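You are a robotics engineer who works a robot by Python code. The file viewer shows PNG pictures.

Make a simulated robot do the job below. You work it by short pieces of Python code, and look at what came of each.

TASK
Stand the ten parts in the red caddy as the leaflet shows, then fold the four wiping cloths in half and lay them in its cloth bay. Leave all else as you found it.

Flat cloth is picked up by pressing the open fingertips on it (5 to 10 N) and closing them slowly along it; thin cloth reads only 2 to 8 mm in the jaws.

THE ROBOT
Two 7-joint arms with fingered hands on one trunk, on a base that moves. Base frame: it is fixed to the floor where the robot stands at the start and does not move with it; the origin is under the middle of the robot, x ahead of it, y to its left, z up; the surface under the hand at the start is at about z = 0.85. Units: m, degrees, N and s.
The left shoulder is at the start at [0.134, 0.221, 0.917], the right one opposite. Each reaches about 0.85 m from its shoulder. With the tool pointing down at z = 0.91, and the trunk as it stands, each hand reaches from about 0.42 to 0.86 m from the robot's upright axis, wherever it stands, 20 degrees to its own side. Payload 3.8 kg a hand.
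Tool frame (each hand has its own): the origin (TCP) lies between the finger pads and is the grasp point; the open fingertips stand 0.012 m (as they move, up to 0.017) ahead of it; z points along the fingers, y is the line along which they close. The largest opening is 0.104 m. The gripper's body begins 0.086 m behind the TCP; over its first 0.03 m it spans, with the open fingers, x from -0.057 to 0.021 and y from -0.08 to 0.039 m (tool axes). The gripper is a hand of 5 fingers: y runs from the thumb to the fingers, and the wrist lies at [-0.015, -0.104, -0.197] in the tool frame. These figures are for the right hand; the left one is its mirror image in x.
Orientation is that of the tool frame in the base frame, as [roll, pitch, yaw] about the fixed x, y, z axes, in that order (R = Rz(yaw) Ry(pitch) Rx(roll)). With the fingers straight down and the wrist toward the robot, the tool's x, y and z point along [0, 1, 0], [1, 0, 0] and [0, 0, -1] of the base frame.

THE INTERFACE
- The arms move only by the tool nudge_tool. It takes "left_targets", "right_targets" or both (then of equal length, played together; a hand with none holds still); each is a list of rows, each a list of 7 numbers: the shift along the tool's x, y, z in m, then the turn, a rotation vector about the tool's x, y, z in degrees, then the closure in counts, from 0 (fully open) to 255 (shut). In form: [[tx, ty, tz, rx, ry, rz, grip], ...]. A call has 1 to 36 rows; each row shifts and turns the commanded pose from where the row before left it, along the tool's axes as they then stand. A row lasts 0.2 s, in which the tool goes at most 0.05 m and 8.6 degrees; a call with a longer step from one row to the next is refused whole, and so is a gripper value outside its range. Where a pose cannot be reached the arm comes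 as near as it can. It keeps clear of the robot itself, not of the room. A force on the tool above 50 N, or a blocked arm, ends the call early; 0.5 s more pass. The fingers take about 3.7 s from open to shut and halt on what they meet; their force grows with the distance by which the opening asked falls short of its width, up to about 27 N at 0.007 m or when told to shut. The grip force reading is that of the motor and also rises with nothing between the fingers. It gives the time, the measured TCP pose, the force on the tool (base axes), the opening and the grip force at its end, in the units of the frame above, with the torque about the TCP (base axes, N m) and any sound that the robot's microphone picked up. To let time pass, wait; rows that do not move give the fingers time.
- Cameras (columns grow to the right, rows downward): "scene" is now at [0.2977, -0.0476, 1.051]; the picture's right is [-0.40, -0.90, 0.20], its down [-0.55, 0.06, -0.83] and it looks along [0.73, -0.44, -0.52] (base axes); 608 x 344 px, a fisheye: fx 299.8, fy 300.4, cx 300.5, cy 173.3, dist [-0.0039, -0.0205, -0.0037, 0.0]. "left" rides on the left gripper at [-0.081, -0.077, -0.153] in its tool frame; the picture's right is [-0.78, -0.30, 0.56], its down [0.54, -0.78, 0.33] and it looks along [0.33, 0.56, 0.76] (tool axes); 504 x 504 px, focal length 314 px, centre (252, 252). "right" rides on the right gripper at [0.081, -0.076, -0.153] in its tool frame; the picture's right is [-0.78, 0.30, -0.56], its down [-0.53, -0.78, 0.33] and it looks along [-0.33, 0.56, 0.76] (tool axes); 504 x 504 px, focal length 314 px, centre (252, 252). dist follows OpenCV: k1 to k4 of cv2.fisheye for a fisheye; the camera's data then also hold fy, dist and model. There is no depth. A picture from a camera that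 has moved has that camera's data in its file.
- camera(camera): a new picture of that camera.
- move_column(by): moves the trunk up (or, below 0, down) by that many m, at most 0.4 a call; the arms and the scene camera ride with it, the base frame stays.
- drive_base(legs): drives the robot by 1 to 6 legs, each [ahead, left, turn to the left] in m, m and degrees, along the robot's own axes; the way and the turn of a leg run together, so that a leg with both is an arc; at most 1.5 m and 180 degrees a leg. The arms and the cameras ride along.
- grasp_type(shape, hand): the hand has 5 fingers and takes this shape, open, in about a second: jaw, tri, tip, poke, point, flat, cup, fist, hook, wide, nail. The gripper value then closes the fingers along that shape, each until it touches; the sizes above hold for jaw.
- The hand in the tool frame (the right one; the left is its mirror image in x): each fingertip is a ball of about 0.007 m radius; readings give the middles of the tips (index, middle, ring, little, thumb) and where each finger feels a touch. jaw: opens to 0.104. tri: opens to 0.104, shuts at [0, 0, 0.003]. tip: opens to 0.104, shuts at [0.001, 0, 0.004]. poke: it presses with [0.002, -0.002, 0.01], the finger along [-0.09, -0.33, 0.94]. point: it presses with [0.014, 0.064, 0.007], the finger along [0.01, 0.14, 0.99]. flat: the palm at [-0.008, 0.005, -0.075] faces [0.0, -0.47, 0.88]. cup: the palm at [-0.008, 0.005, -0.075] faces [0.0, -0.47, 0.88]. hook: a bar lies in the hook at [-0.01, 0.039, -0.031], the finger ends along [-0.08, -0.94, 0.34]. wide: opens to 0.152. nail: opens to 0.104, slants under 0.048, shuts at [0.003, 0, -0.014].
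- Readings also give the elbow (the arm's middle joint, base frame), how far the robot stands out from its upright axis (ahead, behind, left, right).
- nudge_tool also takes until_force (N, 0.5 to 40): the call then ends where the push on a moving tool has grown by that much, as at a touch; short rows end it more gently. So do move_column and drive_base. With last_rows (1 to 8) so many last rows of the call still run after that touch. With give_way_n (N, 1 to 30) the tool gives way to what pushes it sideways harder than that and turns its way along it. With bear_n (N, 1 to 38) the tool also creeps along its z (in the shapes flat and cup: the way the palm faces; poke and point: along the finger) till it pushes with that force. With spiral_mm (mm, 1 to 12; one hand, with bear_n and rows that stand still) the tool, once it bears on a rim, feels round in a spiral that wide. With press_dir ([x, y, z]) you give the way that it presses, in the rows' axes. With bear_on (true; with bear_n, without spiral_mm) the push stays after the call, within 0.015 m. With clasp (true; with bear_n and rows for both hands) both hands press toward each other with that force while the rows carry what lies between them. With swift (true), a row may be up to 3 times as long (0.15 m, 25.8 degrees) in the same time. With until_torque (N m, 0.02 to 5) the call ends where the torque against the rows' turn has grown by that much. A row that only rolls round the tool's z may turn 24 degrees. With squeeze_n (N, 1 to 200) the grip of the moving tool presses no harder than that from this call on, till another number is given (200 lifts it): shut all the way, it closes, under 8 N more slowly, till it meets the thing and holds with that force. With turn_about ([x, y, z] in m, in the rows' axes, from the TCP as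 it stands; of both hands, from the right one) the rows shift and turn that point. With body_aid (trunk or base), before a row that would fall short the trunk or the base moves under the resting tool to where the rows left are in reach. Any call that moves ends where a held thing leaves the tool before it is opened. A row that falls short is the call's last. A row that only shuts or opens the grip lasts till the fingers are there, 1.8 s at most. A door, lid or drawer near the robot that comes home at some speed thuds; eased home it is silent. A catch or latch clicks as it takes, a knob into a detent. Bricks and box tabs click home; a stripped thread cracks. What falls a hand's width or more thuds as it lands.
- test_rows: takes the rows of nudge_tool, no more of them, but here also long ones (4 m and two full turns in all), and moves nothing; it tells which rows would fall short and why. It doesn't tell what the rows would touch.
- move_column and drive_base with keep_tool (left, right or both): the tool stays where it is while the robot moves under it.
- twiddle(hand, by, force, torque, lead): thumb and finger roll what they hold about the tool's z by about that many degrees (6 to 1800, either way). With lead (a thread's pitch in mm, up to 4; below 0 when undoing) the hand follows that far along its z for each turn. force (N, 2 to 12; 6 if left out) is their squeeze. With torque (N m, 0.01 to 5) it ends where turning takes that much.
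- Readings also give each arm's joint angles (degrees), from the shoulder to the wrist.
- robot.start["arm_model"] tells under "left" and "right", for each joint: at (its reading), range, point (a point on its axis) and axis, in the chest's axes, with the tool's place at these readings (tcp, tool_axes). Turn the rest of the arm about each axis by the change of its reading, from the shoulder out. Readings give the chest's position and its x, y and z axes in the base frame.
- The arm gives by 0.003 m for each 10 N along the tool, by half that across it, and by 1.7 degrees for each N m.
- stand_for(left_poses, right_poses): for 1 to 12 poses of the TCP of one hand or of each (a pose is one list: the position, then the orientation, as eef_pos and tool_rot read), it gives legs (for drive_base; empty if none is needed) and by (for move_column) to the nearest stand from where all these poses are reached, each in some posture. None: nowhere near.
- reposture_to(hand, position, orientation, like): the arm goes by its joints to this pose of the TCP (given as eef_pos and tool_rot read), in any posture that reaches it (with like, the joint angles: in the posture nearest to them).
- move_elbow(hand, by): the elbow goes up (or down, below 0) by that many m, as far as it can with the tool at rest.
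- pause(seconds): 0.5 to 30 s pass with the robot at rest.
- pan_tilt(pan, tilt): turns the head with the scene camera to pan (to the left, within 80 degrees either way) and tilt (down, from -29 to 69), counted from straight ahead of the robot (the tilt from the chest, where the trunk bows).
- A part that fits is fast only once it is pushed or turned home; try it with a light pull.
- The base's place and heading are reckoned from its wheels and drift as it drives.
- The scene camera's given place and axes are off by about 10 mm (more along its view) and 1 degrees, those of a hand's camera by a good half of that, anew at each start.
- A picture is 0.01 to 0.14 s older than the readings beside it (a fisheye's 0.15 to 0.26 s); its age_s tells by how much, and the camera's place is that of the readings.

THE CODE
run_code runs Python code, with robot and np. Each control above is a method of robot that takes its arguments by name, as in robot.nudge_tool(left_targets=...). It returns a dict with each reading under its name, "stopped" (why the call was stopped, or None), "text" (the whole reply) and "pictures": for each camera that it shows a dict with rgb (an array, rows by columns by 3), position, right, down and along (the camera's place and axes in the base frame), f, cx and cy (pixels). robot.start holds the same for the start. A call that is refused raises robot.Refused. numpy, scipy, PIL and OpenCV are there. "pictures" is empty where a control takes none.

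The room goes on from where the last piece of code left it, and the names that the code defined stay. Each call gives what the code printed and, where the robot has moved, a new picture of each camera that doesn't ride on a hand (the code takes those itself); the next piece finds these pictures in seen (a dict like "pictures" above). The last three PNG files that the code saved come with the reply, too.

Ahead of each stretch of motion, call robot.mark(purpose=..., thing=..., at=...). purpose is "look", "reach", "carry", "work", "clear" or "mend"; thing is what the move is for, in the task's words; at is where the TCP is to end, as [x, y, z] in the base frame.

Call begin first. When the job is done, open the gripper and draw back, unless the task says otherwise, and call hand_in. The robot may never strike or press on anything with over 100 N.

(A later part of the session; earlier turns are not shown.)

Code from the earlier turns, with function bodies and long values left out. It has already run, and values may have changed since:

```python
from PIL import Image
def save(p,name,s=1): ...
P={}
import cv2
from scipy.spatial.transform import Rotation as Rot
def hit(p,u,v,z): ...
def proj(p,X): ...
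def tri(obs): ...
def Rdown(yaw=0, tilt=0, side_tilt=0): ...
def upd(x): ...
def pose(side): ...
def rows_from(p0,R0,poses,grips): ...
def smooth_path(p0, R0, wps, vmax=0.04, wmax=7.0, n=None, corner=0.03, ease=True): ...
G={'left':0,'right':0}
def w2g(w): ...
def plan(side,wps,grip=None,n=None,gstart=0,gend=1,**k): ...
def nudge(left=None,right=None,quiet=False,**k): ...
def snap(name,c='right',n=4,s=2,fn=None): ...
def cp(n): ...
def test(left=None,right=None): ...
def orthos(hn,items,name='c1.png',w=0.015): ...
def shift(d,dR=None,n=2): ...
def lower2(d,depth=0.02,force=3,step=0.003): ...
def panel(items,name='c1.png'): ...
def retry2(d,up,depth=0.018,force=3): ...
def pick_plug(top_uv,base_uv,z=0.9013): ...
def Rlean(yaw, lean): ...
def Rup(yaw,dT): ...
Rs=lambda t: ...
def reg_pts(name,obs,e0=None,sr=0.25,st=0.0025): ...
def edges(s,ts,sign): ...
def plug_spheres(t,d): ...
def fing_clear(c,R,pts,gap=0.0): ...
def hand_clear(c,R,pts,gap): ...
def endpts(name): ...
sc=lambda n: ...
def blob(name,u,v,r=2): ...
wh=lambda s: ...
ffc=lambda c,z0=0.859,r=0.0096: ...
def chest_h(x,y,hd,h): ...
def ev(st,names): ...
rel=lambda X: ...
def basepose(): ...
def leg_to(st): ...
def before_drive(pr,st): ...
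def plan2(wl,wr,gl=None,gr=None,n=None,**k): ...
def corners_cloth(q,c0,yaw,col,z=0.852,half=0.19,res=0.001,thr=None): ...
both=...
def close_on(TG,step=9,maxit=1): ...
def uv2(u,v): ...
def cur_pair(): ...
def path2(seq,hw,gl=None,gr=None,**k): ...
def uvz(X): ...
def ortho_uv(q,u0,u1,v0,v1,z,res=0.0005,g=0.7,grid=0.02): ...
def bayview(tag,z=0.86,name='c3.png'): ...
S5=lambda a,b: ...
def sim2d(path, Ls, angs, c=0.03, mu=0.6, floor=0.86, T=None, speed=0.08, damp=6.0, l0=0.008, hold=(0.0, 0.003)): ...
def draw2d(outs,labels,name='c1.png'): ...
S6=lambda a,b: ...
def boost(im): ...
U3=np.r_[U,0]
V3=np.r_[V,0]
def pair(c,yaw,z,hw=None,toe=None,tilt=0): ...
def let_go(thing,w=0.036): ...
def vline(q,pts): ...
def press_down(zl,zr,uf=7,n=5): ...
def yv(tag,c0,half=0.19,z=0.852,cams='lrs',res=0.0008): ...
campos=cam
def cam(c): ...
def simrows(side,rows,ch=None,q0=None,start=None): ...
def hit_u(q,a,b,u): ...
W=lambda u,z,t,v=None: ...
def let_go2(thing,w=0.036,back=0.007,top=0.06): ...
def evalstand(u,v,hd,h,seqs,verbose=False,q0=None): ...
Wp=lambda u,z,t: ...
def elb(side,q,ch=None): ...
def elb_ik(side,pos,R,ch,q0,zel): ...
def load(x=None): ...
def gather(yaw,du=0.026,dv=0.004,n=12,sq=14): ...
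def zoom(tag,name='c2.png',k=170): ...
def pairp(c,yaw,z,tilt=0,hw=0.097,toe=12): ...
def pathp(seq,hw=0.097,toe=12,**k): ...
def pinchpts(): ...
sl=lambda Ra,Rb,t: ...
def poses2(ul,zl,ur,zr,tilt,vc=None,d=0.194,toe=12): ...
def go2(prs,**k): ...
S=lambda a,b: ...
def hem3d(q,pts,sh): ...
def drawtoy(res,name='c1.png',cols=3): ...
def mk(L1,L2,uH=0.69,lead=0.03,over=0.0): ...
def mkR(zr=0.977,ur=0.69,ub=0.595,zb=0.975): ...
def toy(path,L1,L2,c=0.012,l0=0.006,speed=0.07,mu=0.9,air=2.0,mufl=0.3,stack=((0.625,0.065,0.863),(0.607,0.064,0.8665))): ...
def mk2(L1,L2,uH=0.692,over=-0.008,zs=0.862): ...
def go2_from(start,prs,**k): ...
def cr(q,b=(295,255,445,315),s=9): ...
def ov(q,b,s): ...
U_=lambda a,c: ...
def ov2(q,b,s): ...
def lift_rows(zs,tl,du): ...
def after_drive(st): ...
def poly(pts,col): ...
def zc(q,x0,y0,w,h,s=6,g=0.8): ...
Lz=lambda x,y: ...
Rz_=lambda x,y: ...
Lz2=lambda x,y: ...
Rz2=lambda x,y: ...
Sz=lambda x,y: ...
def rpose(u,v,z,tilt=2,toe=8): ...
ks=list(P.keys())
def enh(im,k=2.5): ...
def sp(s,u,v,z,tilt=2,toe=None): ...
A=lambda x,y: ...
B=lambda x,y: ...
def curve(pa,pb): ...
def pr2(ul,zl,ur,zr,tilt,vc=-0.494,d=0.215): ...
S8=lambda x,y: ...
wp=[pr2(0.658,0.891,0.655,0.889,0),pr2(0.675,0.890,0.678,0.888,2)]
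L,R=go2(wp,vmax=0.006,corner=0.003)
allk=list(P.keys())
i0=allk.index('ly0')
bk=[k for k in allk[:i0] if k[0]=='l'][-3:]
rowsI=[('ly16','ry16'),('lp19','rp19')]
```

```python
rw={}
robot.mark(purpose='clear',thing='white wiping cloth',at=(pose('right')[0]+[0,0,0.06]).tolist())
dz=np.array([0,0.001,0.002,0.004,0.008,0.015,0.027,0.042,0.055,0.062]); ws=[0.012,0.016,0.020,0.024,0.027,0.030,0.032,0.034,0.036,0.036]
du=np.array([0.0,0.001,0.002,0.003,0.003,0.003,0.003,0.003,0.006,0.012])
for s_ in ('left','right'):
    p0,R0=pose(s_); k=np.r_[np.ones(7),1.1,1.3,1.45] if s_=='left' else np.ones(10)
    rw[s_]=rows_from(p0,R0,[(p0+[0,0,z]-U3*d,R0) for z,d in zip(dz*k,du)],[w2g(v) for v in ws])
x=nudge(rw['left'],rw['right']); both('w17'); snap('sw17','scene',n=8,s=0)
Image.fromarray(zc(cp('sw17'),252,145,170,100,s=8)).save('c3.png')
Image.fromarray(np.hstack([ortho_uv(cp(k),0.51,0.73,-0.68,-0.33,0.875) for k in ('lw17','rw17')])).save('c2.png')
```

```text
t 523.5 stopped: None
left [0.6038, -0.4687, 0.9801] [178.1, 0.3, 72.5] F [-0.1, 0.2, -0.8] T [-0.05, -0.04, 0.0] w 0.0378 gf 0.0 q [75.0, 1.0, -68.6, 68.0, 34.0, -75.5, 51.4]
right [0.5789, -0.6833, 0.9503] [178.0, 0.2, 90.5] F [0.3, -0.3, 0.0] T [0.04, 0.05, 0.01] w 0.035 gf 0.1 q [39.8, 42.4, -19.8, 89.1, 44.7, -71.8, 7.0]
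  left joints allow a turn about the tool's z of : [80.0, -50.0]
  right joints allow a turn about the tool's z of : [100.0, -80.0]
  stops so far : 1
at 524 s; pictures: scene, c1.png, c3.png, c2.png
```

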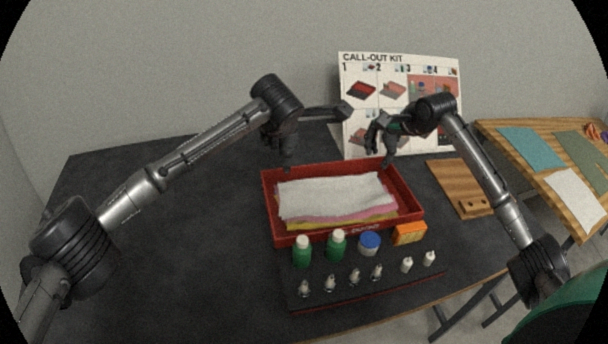

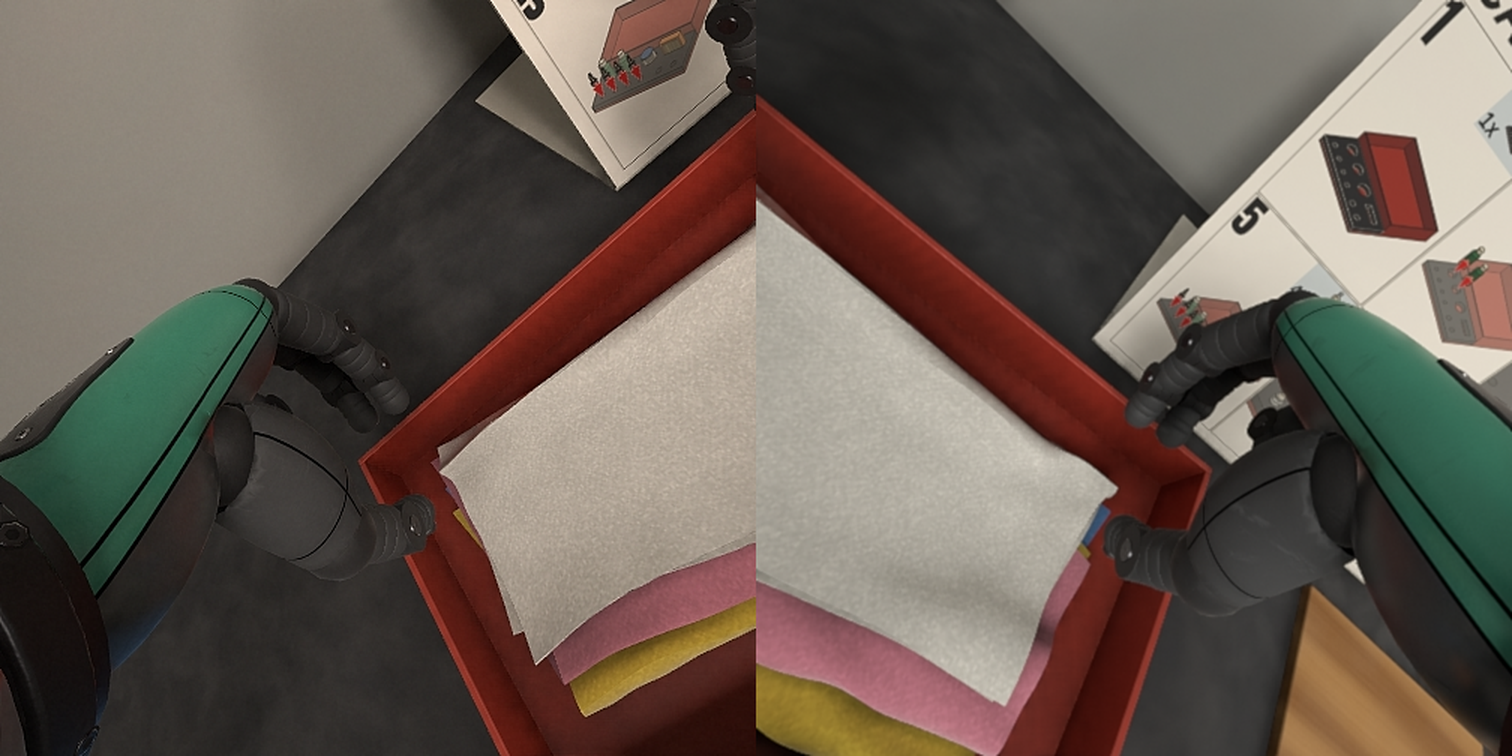

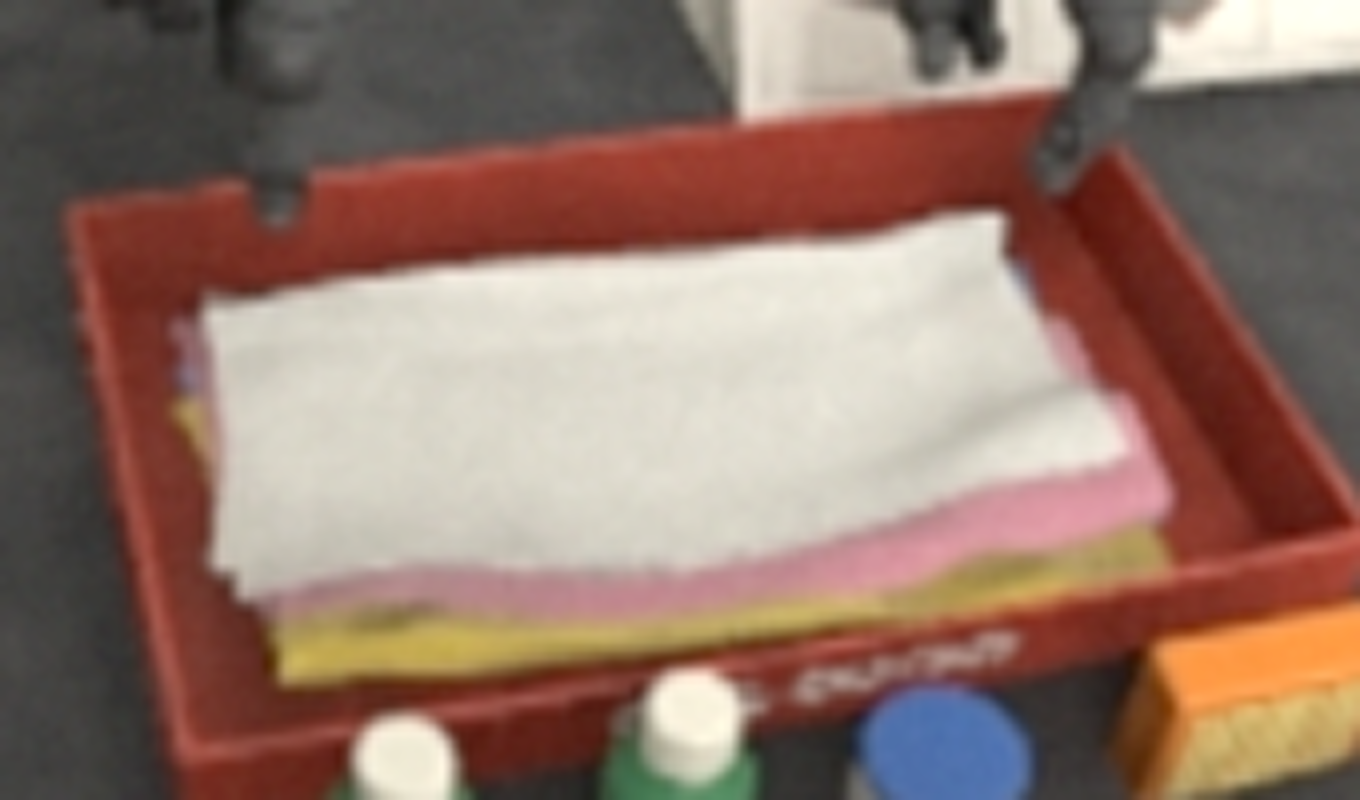

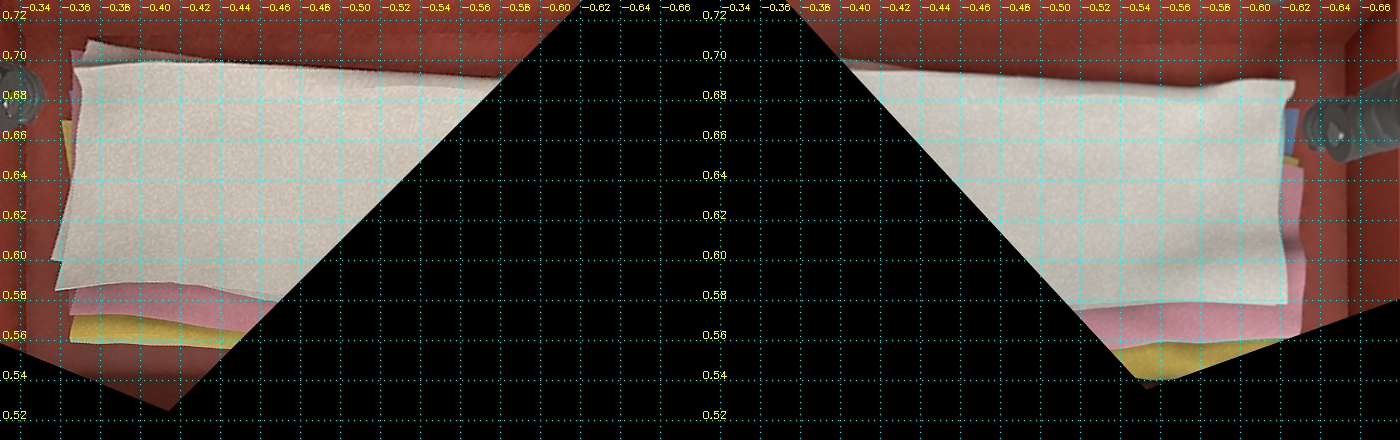

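```python
snap('rw17','right',n=10,s=0); snap('sw17','scene',n=12,s=0)
l,r,s=cp('lw17'),cp('rw17'),cp('sw17')
for nm,q,px in [('BL l17',l,(360/1.5,460/1.5)),('BR r17',r,((1212-756)/1.5,470/1.5))]:
    print(nm,uvz(hit(q,*px,0.905)).round(4))
a=cv2.cvtColor(P['sw16']['rgb'],cv2.COLOR_RGB2GRAY).astype(np.float32); b_=cv2.cvtColor(P['sw17']['rgb'],cv2.COLOR_RGB2GRAY).astype(np.float32)
def shift(x0,y0,w=14):
    T=cv2.resize(a[y0-w:y0+w,x0-w:x0+w],None,fx=8,fy=8,interpolation=cv2.INTER_CUBIC); I=cv2.resize(b_[y0-w-6:y0+w+6,x0-w-6:x0+w+6],None,fx=8,fy=8,interpolation=cv2.INTER_CUBIC)
    m=cv2.matchTemplate(I,T,cv2.TM_CCOEFF_NORMED); yy,xx=np.unravel_index(m.argmax(),m.shape); return np.array([xx/8-6,yy/8-6])
for nm,(x0,y0),z in [('plug1',(306,290),0.905),('plug4',(378,273),0.905),('dropper',(430,259),0.905),('leaflet',(440,130),0.92),('board',(480,205),0.87)]:
    d=shift(x0,y0); print(nm,d,(uvz(hit(s,x0+d[0],y0+d[1],z))-uvz(hit(cp('sw16'),x0,y0,z))).round(4))
Image.fromarray(zc(r,130,310,130,194,s=5)).save('c2.png')
for k in ('rw14','rw15','rw16','rw17'): print(k,uvz(cp(k)['position']).round(3))
Image.fromarray(np.hstack([ortho_uv(cp(k),0.53,0.71,-0.67,-0.57,0.872,res=0.00025,grid=0.01) for k in ('rw14','rw16','rw17','sw17')])).save('c3.png')
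```

```text
BL l17 [ 0.7211 -0.3358  0.905 ]
BR r17 [ 0.7189 -0.6628  0.905 ]
plug1 [-1.625 -2.125] [0.0043 0.0018 0.    ]
plug4 [-1.    -0.875] [0.0021 0.0012 0.    ]
dropper [-0.625 -0.25 ] [0.0007 0.0011 0.    ]
leaflet [-4.25 -6.  ] [ 0.0341 -0.0062  0.    ]
board [0.    0.875] [-0.0028  0.0023  0.    ]
rw14 [ 0.545 -0.529  1.152]
rw15 [ 0.558 -0.529  1.049]
rw16 [ 0.584 -0.528  1.038]
rw17 [ 0.572 -0.528  1.1  ]
at 524 s; pictures: c2.png, c3.png
```

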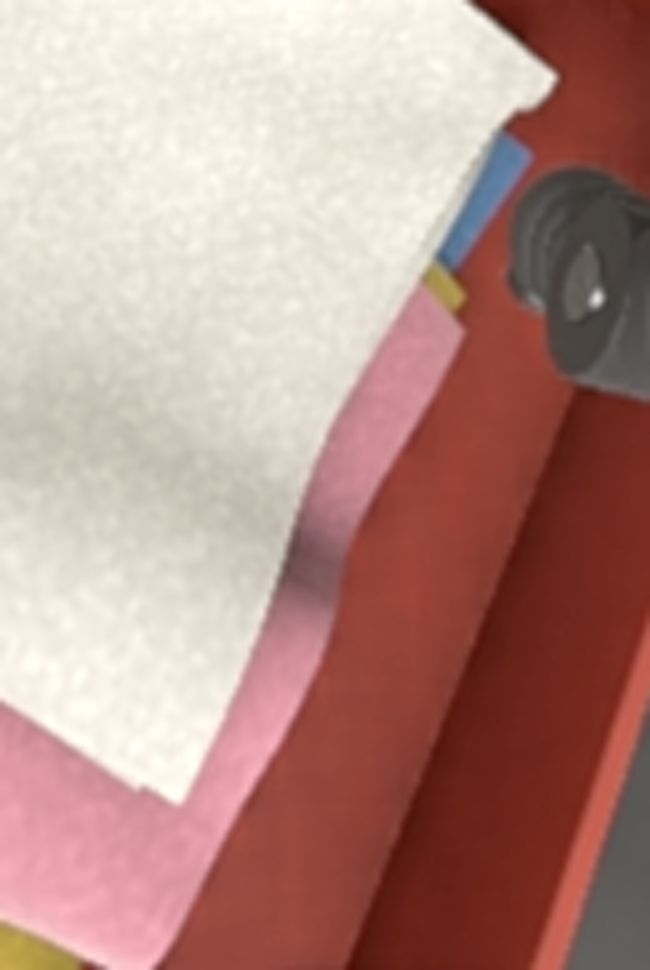

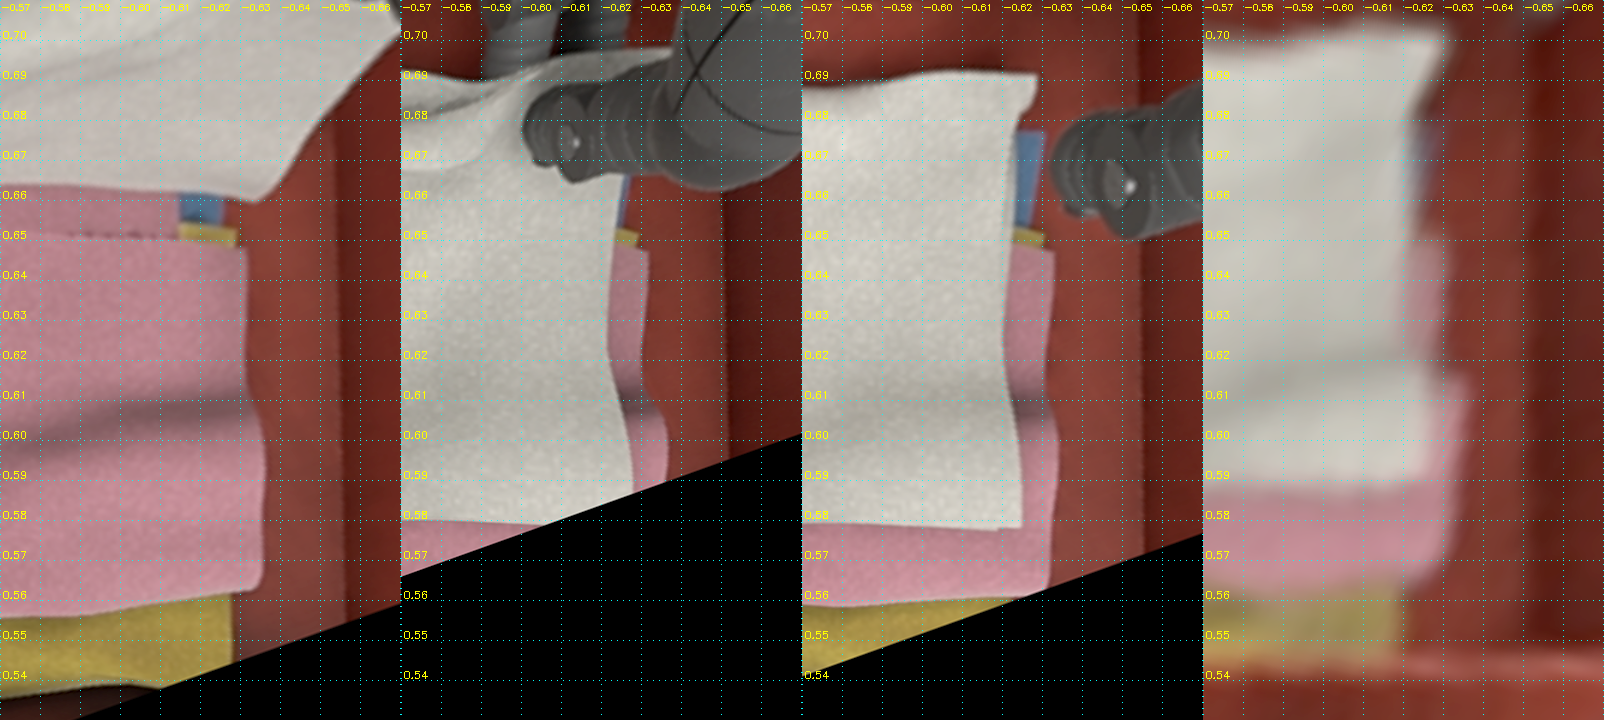

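```python
seenT=[]
for k,p_ in P.items():
    if p_.get('cam')=='right' and 'tips' in p_:
        T=np.array(p_['tips']); gap=T[0,1]-T[4,1]
        kind='tip' if T[1,2]<-0.02 else ('tri' if T[2,2]<-0.02 else 'jaw')
        if gap>0.045: seenT.append((kind,round(gap,3),k,T.round(4).tolist()))
done=set()
for kind,gap,k,T in sorted(seenT):
    key=(kind,round(gap/0.008))
    if key in done or kind=='jaw': continue
    done.add(key); print(kind,gap,k,T)
```

```text
tip 0.116 r26 [[0.0019, 0.0583, 0.0029], [-0.0087, -0.0027, -0.0437], [-0.0253, -0.0074, -0.0548], [-0.0359, -0.008, -0.0621], [-0.0004, -0.0575, 0.0007]]
tri 0.049 rp2 [[0.0082, 0.033, 0.0038], [-0.0089, 0.0477, 0.0047], [-0.0253, -0.0069, -0.0549], [-0.0364, -0.0089, -0.0619], [-0.0046, -0.016, 0.0013]]
tri 0.053 rw8 [[0.0088, 0.0258, 0.0039], [-0.0092, 0.0253, 0.0038], [-0.025, -0.0067, -0.0557], [-0.0377, -0.0093, -0.0623], [0.0006, -0.0271, 0.0032]]
tri 0.06 rp13 [[0.0084, 0.0301, 0.0042], [-0.0074, 0.03, 0.0041], [-0.025, -0.0076, -0.0552], [-0.0362, -0.007, -0.0623], [0.0003, -0.0304, 0.0034]]
tri 0.07 ry6 [[0.0087, 0.0343, 0.0035], [-0.0086, 0.0362, 0.0039], [-0.0251, -0.007, -0.0561], [-0.0369, -0.0089, -0.0619], [0.0005, -0.0358, 0.0023]]
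tri 0.08 rp0 [[0.0086, 0.0393, 0.0032], [-0.0084, 0.0402, 0.0034], [-0.0253, -0.0069, -0.0549], [-0.0364, -0.0089, -0.0619], [0.0003, -0.0405, 0.0027]]
tri 0.086 ry3 [[0.0085, 0.0425, 0.0037], [-0.0082, 0.0432, 0.0035], [-0.0245, -0.0071, -0.0555], [-0.036, -0.008, -0.0612], [-0.0001, -0.0434, 0.0028]]
tri 0.108 rp12 [[0.008, 0.0569, 0.0027], [-0.0087, 0.0568, 0.0047], [-0.0251, -0.0073, -0.0567], [-0.0363, -0.0076, -0.0619], [0.0017, -0.0513, 0.0032]]
at 524 s; pictures: none, as the robot has not moved
```

```python
def spread_pose(ui,vi,zi,ut=0.551,vt=-0.616,dzt=0.004):
    # pose that puts the index ball's middle at (ui,vi,zi) and the thumb's at (ut,vt,zi-dzt)
    I=np.r_[uv2(ui,vi),zi]; Tm=np.r_[uv2(ut,vt),zi-dzt]; d=np.linalg.norm(I-Tm)
    ti=np.array([0.002,d/2,0.003]); tt=np.array([0.0,-d/2,0.0015])
    a=ti-tt; b_=I-Tm
    yaw=np.degrees(np.arctan2(b_[1],b_[0])-np.arctan2(a[0],a[1])); tilt=np.degrees(np.arcsin(b_[2]/d)+np.arctan2(a[2],a[1]))
    R_=Rdown(yaw,tilt); return (I-R_@ti,R_),d
(pH,RH),d=spread_pose(0.631,-0.627,0.903); print(uvz(pH),d,uvz(pH+RH@[0,-d/2,0.0015]))
robot.mark(purpose='mend',thing='pink wiping cloth',at=pH.tolist())
x=upd(robot.grasp_type(shape='tip',hand='right')); G['right']=0
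rows=plan('right',[(pH+[0,0,0.035],RH),(pH,RH)],grip=w2g(d-0.013),gend=0.7,vmax=0.018,corner=0.012); print(len(rows))
pl=campos('left',*pose('left')); print('cams',[np.linalg.norm(campos('right',p_,R_)-pl).round(3) for p_,R_ in smooth_path(*pose('right'),[(pH+[0,0,0.035],RH),(pH,RH)],vmax=0.018)])
if test(None,rows):
    x=nudge(None,rows); snap('rw18','right',n=8,s=0); r=cp('rw18'); T=pose('right')[0]+np.array(x['right_fingertips'])@pose('right')[1].T; print([uvz(t).round(4) for t in T])
    save(r,'right.png',2)
    im=ortho_uv(r,0.51,0.71,-0.68,-0.56,0.872,res=0.00025,grid=0.01)
    for t in T[[0,4]]:
        a=uvz(t); cv2.circle(im,(int((-0.56-a[1])/0.00025),int((0.71-a[0])/0.00025)),28,(0,255,0),1)
    Image.fromarray(im).save('c3.png')
```

```text
[ 0.5907 -0.6225  0.9032] 0.08085171612278867 [ 0.551 -0.616  0.899]
10
cams [np.float64(0.087), np.float64(0.087), np.float64(0.088), np.float64(0.091), np.float64(0.095), np.float64(0.1), np.float64(0.106), np.float64(0.113), np.float64(0.119), np.float64(0.121)]
TEST: every row is in reach
t 527.0 stopped: None
right [0.5045, -0.6939, 0.9025] [176.0, -0.3, 73.3] F [0.0, -0.2, -0.3] T [0.01, -0.03, 0.01] w 0.0706 gf 0.0 q [16.9, 49.7, -12.4, 108.0, 31.4, -69.0, 33.3]
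  right joints allow a turn about the tool's z of : [190.0, -190.0]
  stops so far : 1
[array([ 0.6308, -0.6289,  0.9021]), array([ 0.5818, -0.6285,  0.9495]), array([ 0.5762, -0.6452,  0.9574]), array([ 0.5718, -0.6561,  0.9632]), array([ 0.5493, -0.6155,  0.8974])]
at 527 s; pictures: scene, right.png, c3.png
```

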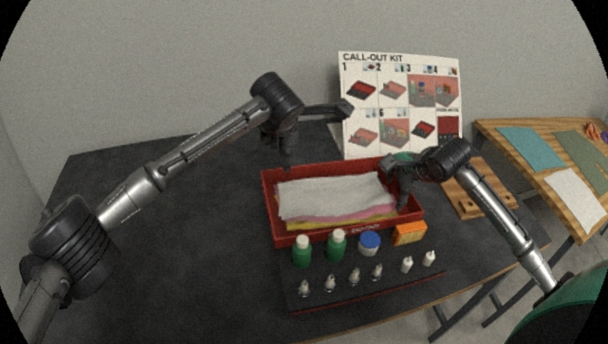

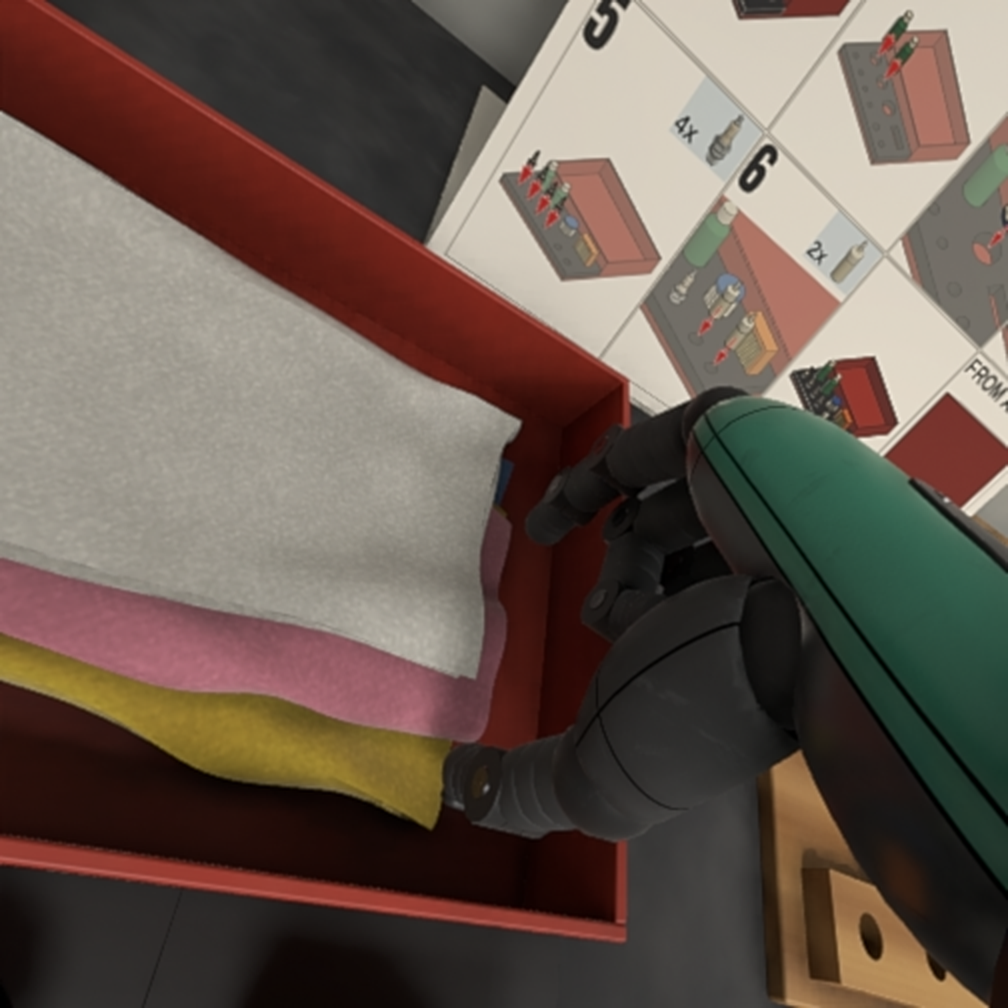

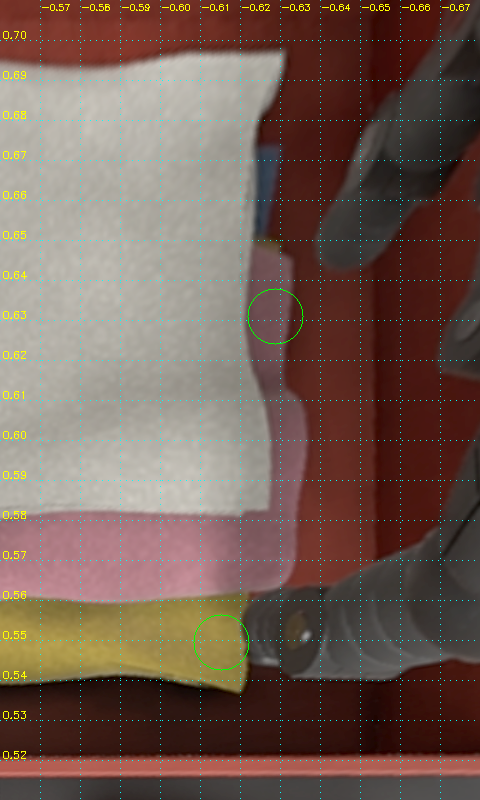

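```python
r17,r18=cp('rw17'),cp('rw18'); Z=lambda x,y:(130+x/5-0.4,310+y/5-0.4); H2=lambda x,y:(x/2-0.25,y/2-0.25)
im=zc(r18,205,215,100,210,s=5,g=0.6).copy()
for t in T[[0,4]]:
    q=proj(r18,t); cv2.circle(im,(int((q[0]-205+0.5)*5),int((q[1]-215+0.5)*5)),int(5*314*0.007/np.linalg.norm(t-r18['position'])),(0,255,255),1)
Image.fromarray(im).save('c2.png')
for nm,obs in [('pink corner',[(r17,*Z(465,328)),(r18,*H2(511,524))]),('blue corner',[(r17,*Z(533,152)),(r18,*H2(513,462))]),('white hem',[(r17,*Z(182,805)),(r18,*H2(474,680))]),('white fold',[(r17,*Z(558,75)),(r18,*H2(522,420))]),('yellow front',[(cp('rw11'),(1137-756)/1.5,595/1.5),(r18,*H2(432,828))]),('pink fold',[(cp('rw14'),(980-756)/1.5,715/1.5),(r18,*H2(482,740))])]:
    X,e=tri(obs); print(nm,uvz(X).round(4),e)
for z in (0.864,0.87): print(z,'yellow edge',uvz(hit(r18,*H2(432,828),z)).round(4),uvz(hit(r18,*H2(450,742),z)).round(4),'pink edge',uvz(hit(r18,*H2(505,555),z)).round(4),'white edge',uvz(hit(r18,*H2(483,550),z+0.005)).round(4))
```

```text
pink corner [ 0.6489 -0.6354  0.867 ] [array([0.3, 0.3]), array([-0.3, -0.2])]
blue corner [ 0.6814 -0.6345  0.8634] [array([0.1, 0.1]), array([-0.2, -0.1])]
white hem [ 0.578  -0.6198  0.884 ] [array([-0.1, -0.1]), array([0.1, 0.1])]
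white fold [ 0.6847 -0.6232  0.8848] [array([0.2, 0.2]), array([-0.3, -0.2])]
yellow front [ 0.5358 -0.6197  0.8807] [array([-5.4, -4.5]), array([6.4, 2.8])]
pink fold [ 0.5642 -0.6342  0.8707] [array([-0.2, -1.5]), array([0.8, 1.4])]
0.864 yellow edge [ 0.5382 -0.6244  0.864 ] [ 0.5633 -0.6258  0.864 ] pink edge [ 0.6363 -0.6366  0.864 ] white edge [ 0.6313 -0.6239  0.869 ]
0.87 yellow edge [ 0.5376 -0.6212  0.87  ] [ 0.5619 -0.6225  0.87  ] pink edge [ 0.6326 -0.6331  0.87  ] white edge [ 0.6276 -0.6206  0.875 ]
at 527 s; pictures: c2.png
```

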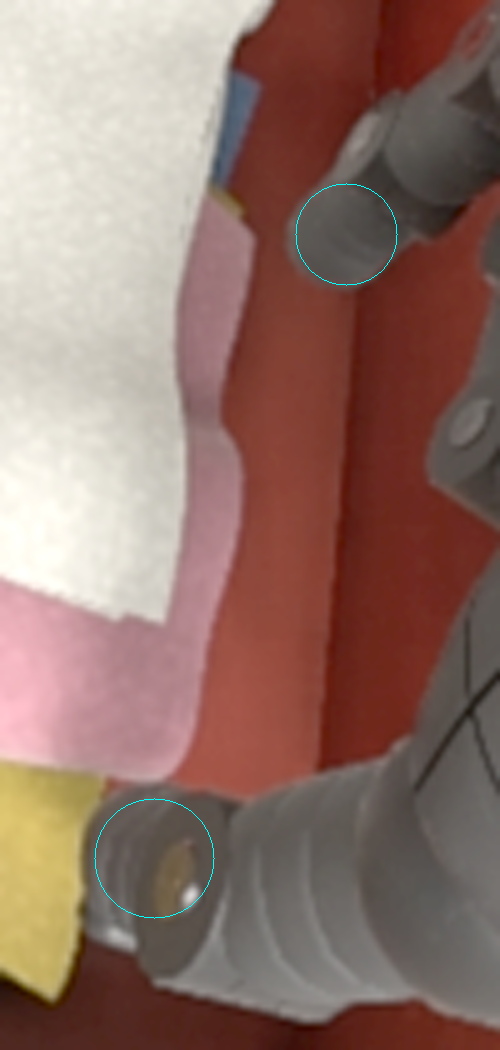

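```python
p0,R0=pose('right'); R1=R0@Rot.from_rotvec([np.radians(1.2),0,0]).as_matrix()
print('tilt check',(R0@[0,1,0])[2],(R1@[0,1,0])[2])
dz=np.cumsum([0.005,0.005,0.005,0.005,0.003,0.002,0.002,0.002,0.0015,0.0015,0.0015,0.0015,0.0015,0.0015])
ps=[(p0-[0,0,z]+(U3*0.001+V3*0.0004)*min(1,z/0.015),R0 if i<1 else R1) for i,z in enumerate(dz)]
x=nudge(None,rows_from(p0,R0,ps,[G['right']]*len(ps)),until_force=3.0)
snap('rw19','right',n=8,s=0); r=cp('rw19'); T=pose('right')[0]+np.array(x['right_fingertips'])@pose('right')[1].T; print([uvz(t).round(4) for t in T[[0,4]]])
print([l_ for l_ in x['text'].split('\n') if 'touch' in l_ or 'feel' in l_])
Image.fromarray(np.hstack([zc(r,195,205,130,220,s=5,g=0.6)])).save('c2.png')
```

```text
tilt check 0.06975551753964307 0.04884910017505588
t 529.4 stopped: stopped in row 9 (right hand): the force on the tool changed by as much as was asked; the commanded pose now lies on the row's line, as far along as the tool got
right [0.506, -0.6939, 0.876] [177.1, -0.4, 73.3] F [-0.2, -0.1, 0.6] T [0.02, 0.03, 0.0] w 0.0675 gf 0.0 q [16.5, 48.1, -13.9, 105.0, 30.1, -66.7, 32.7]
  right joints allow a turn about the tool's z of : [180.0, -180.0]
  stops so far : 1
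  stopped in row 9 (right hand) : the force on the tool changed by as much as was asked; the commanded pose now lies on the row's line, as far along as the tool got
[array([ 0.6323, -0.6287,  0.8749]), array([ 0.5507, -0.6153,  0.8717])]
[]
at 529 s; pictures: scene, c2.png
```

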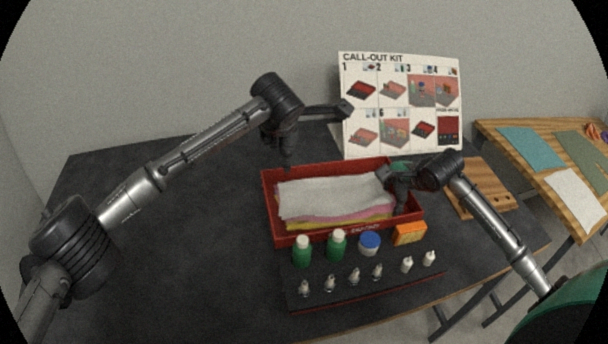

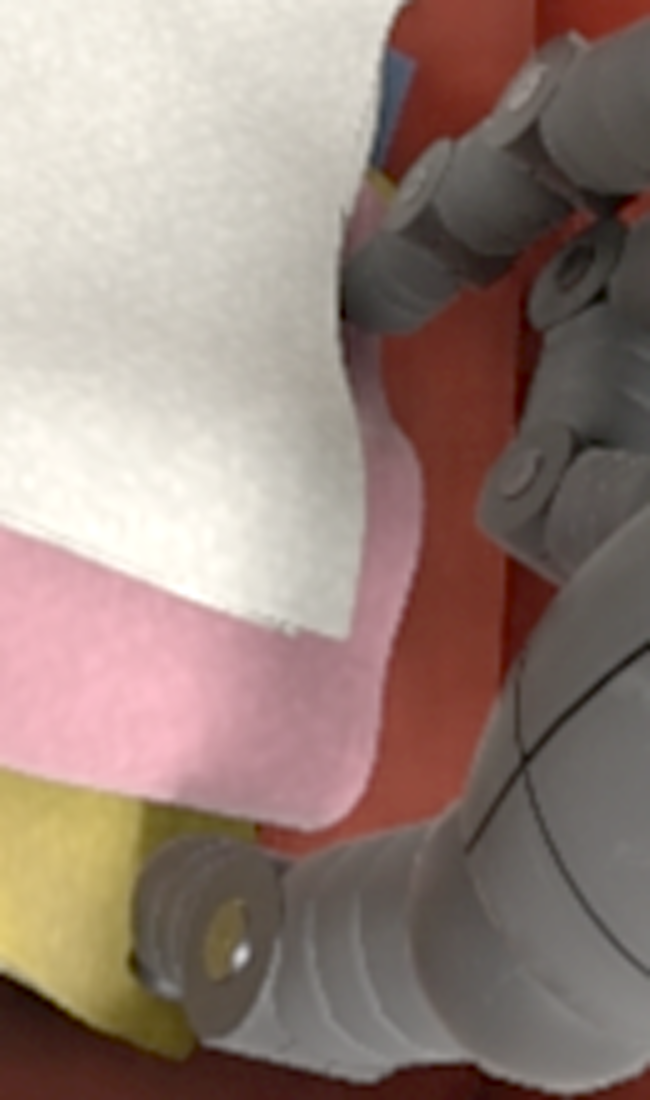

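```python
p0,R0=pose('right')
x=nudge(None,rows_from(p0,R0,[(p0-[0,0,z],R0) for z in (0.0012,0.0025,0.0025,0.0025)],[G['right']]*4))
T=pose('right')[0]+np.array(x['right_fingertips'])@pose('right')[1].T; print([uvz(t).round(4) for t in T[[0,4]]],x['right_fingertips'])
print(x['text'])
snap('rw20','right',n=8,s=0); Image.fromarray(zc(cp('rw20'),195,205,130,220,s=5,g=0.6)).save('c2.png')
```

```text
t 530.4 stopped: None
right [0.5063, -0.6935, 0.8755] [177.1, -0.4, 73.3] F [-0.3, -0.2, 2.9] T [0.07, 0.1, 0.0] w 0.0675 gf 0.0 q [16.6, 48.0, -14.0, 104.8, 30.1, -66.7, 32.7]
  left_mean force : [-0.31, 0.03, -0.57]
  right_mean force : [-0.27, -0.22, 3.0]
  right joints allow a turn about the tool's z of : [180.0, -180.0]
  stops so far : 1
[array([ 0.6325, -0.6283,  0.8744]), array([ 0.551 , -0.6148,  0.8712])] [[-0.0003, 0.0405, 0.0032], [-0.0075, -0.0045, -0.0475], [-0.0248, -0.0068, -0.0556], [-0.0363, -0.009, -0.0617], [-0.0001, -0.0422, 0.0022]]
clock: 530.4
left_eef_pos: [0.6039, -0.4689, 0.9804]
left_tool_rot: [178.2, 0.3, 72.4]
left_ft_force: [-0.2, 0.1, -0.6]
left_mean force: [-0.31, 0.03, -0.57]
left_torque: [-0.04, -0.04, 0.01]
left_gripper_width: 0.0378
left_gripper_force: 0.1
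left_shape: tri
left_fingertips: [[-0.0076, 0.0247, 0.0043], [0.0092, 0.0253, 0.0043], [0.0255, -0.0068, -0.0547], [0.0359, -0.0089, -0.0618], [-0.0005, -0.0259, 0.0036]]
left_joint angles: [75.0, 0.9, -68.6, 67.9, 34.0, -75.6, 51.3]
left_elbow: [0.3559, -0.13, 1.1251]
right_eef_pos: [0.5063, -0.6935, 0.8755]
right_tool_rot: [177.1, -0.4, 73.3]
right_ft_force: [-0.3, -0.2, 2.9]
right_mean force: [-0.27, -0.22, 3.0]
right_torque: [0.07, 0.1, 0.0]
right_gripper_width: 0.0675
right_gripper_force: 0.0
right_shape: tip
right_fingertips: [[-0.0003, 0.0405, 0.0032], [-0.0075, -0.0045, -0.0475], [-0.0248, -0.0068, -0.0556], [-0.0363, -0.009, -0.0617], [-0.0001, -0.0422, 0.0022]]
right_joint angles: [16.6, 48.0, -14.0, 104.8, 30.1, -66.7, 32.7]
right_elbow: [0.0711, -0.731, 1.0221]
right joints allow a turn about the tool's z of: [180.0, -180.0]
trunk travel left (down, up): [-0.287, 0.17]
robot x, y, heading: [0.019, -0.2887, -7.0]
stands out: [0.66, 0.36, 0.34, 0.51]
chest position: [0.0146, -0.2873, 1.215]
chest axes: [[0.9894, -0.1231, -0.0772], [0.1234, 0.9924, -0.0001], [0.0766, -0.0095, 0.997]]
head pan, tilt: [-12.1, 36.0]
stops so far: 1
at 530 s; pictures: scene, c2.png
```

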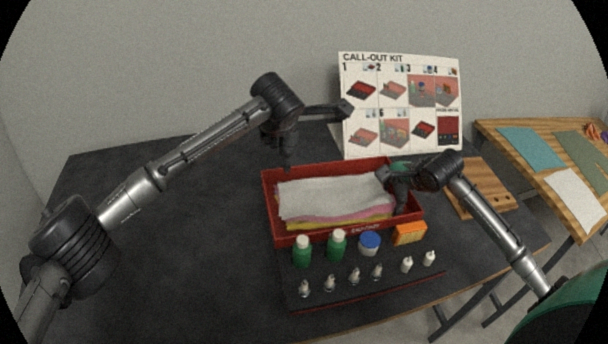

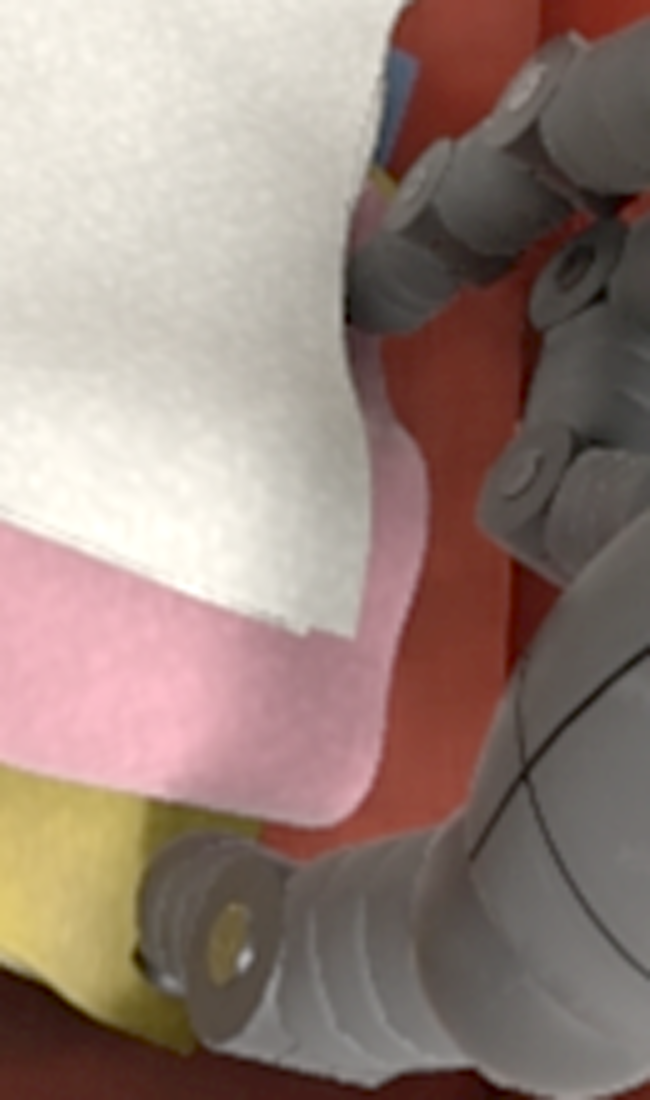

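```python
def sp_pose(Tm,I,zt=0.0022,zi=0.0033):
    d=np.linalg.norm(I-Tm); ti=np.array([0.0,d/2-0.0008,zi]); tt=np.array([0.0,-d/2-0.0008,zt]); a=ti-tt; b_=I-Tm
    yaw=np.degrees(np.arctan2(b_[1],b_[0])); tilt=np.degrees(np.arcsin(b_[2]/d)+np.arctan2(a[2],a[1]))
    R_=Rdown(yaw,tilt); return (Tm-R_@tt,R_),d
Tm0,I0=T[4].copy(),T[0].copy()
(pa,Ra),d0=sp_pose(Tm0,I0); print(pa-pose('right')[0],np.degrees(Rot.from_matrix(Ra.T@pose('right')[1]).as_rotvec()),d0)
g0=G['right']; steps=[(0,0.0008),(0,0.0016),(0.004,0.0016),(0.008,0.0016),(0.012,0.0016),(0.012,0.0016),(0.012,0.0016)]
ps=[];gs=[]
for du_,dz_ in steps:
    pr_,d=sp_pose(Tm0-[0,0,0.0005],I0+U3*du_-[0,0,dz_+0.0005]); ps.append(pr_); gs.append(g0-(d-d0)/0.104*255)
rows=rows_from(pa,Ra,ps,gs); print(np.round(rows,4)); cmd=ps[-1]
x=nudge(None,rows)
T=pose('right')[0]+np.array(x['right_fingertips'])@pose('right')[1].T; print([uvz(t).round(4) for t in T[[0,4]]])
snap('rw21','right',n=8,s=0); Image.fromarray(np.hstack([zc(cp('rw20'),195,185,130,240,s=4,g=0.6),zc(cp('rw21'),195,185,130,240,s=4,g=0.6)])).save('c2.png')
Image.fromarray(np.hstack([ortho_uv(cp(k),0.52,0.71,-0.66,-0.56,0.868,res=0.00025,grid=0.01) for k in ('rw18','rw20','rw21')])).save('c3.png')
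```

```text
[-0.0001 -0.0002  0.    ] [ 0.0687  0.4074 -0.1334] 0.08270628754816653
[[-0.     -0.      0.0009  0.5537  0.      0.     88.6988]
 [ 0.      0.      0.0004  0.5541 -0.      0.     88.7459]
 [ 0.0003  0.002   0.0001  0.0848  0.0136 -0.43   79.0644]
 [ 0.0003  0.002   0.0001  0.0775  0.0119 -0.3924 69.3717]
 [ 0.0003  0.002   0.0001  0.0711  0.0104 -0.3596 59.6694]
 [ 0.      0.      0.      0.      0.      0.     59.6694]
 [ 0.      0.      0.      0.      0.      0.     59.6694]]
t 532.2 stopped: None
right [0.512, -0.6946, 0.8739] [178.5, 0.0, 74.5] F [0.0, -1.0, 3.7] T [0.11, 0.14, 0.04] w 0.0773 gf 0.1 q [19.2, 47.3, -15.4, 102.3, 31.6, -67.4, 30.1]
  left_mean force : [-0.32, 0.02, -0.58]
  right_mean force : [0.46, -0.81, 3.39]
  right joints allow a turn about the tool's z of : [160.0, -130.0]
  stops so far : 1
[array([ 0.6449, -0.6283,  0.8722]), array([ 0.5484, -0.6131,  0.8705])]
at 532 s; pictures: scene, c2.png, c3.png
```

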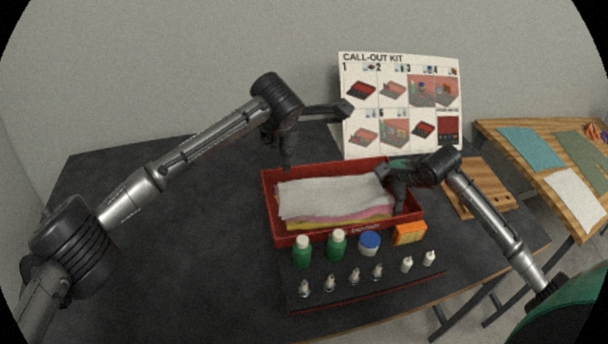

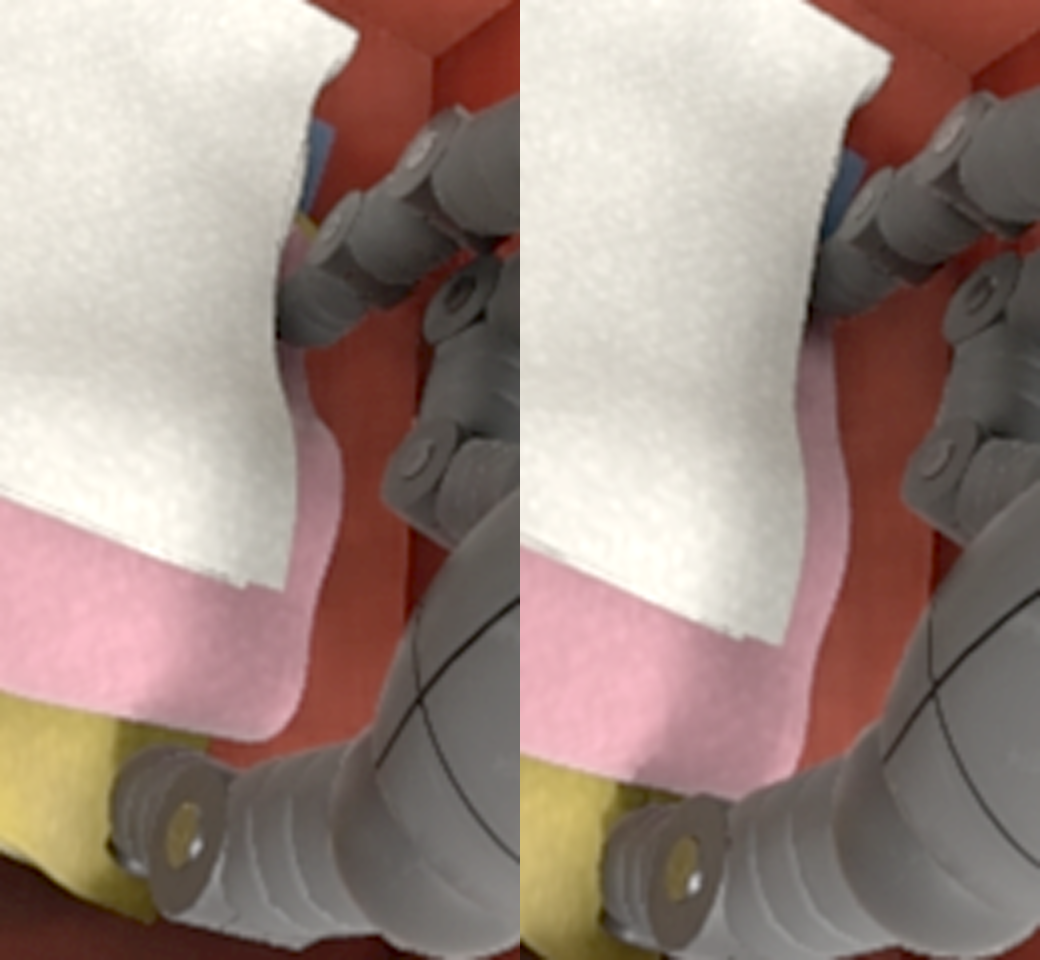

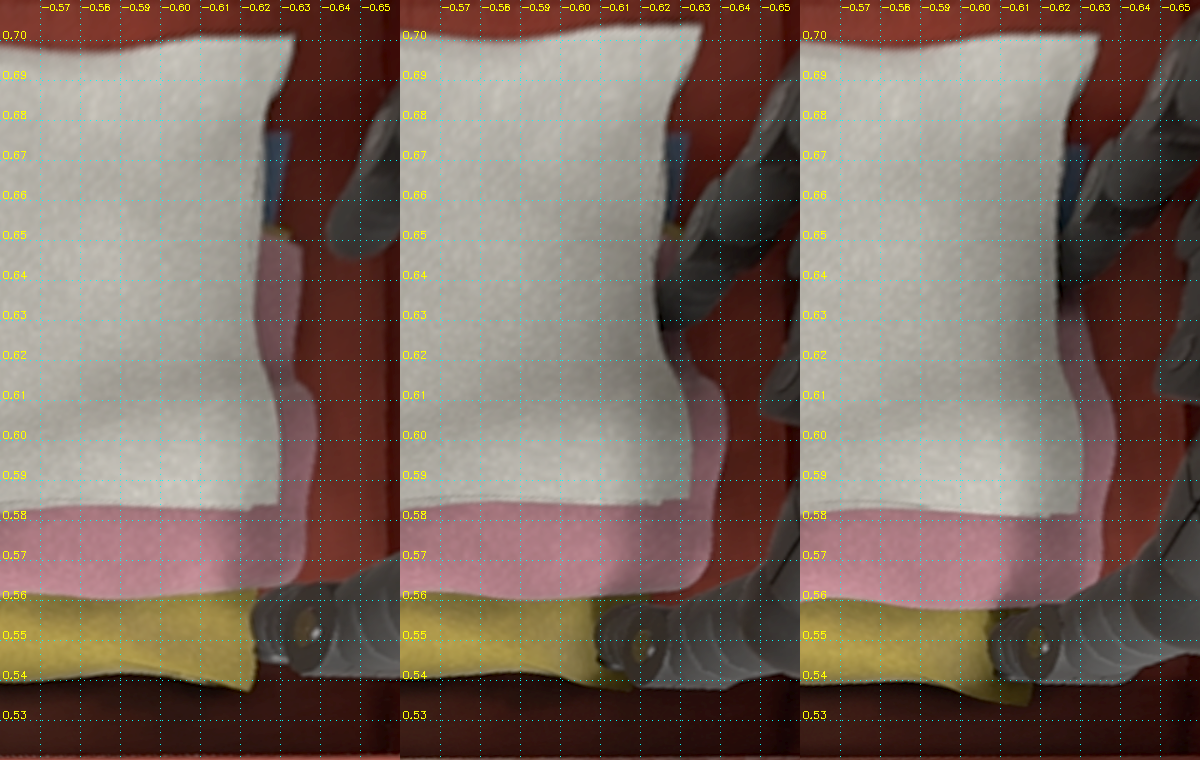

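```python
snap('rw21','right',n=16,s=0)
def zg(q,x0,y0,w,h,s=10,top=90):
    im=q['rgb'][y0:y0+h,x0:x0+w].astype(float); im=(np.clip(im/top,0,1)**0.7*255).astype(np.uint8)
    return cv2.resize(im,None,fx=s,fy=s,interpolation=cv2.INTER_CUBIC)
Image.fromarray(np.hstack([zg(cp('rw20'),250,210,60,100),zg(cp('rw21'),250,210,60,100)])).save('c2.png')
```

```text
at 532 s; pictures: c2.png
```

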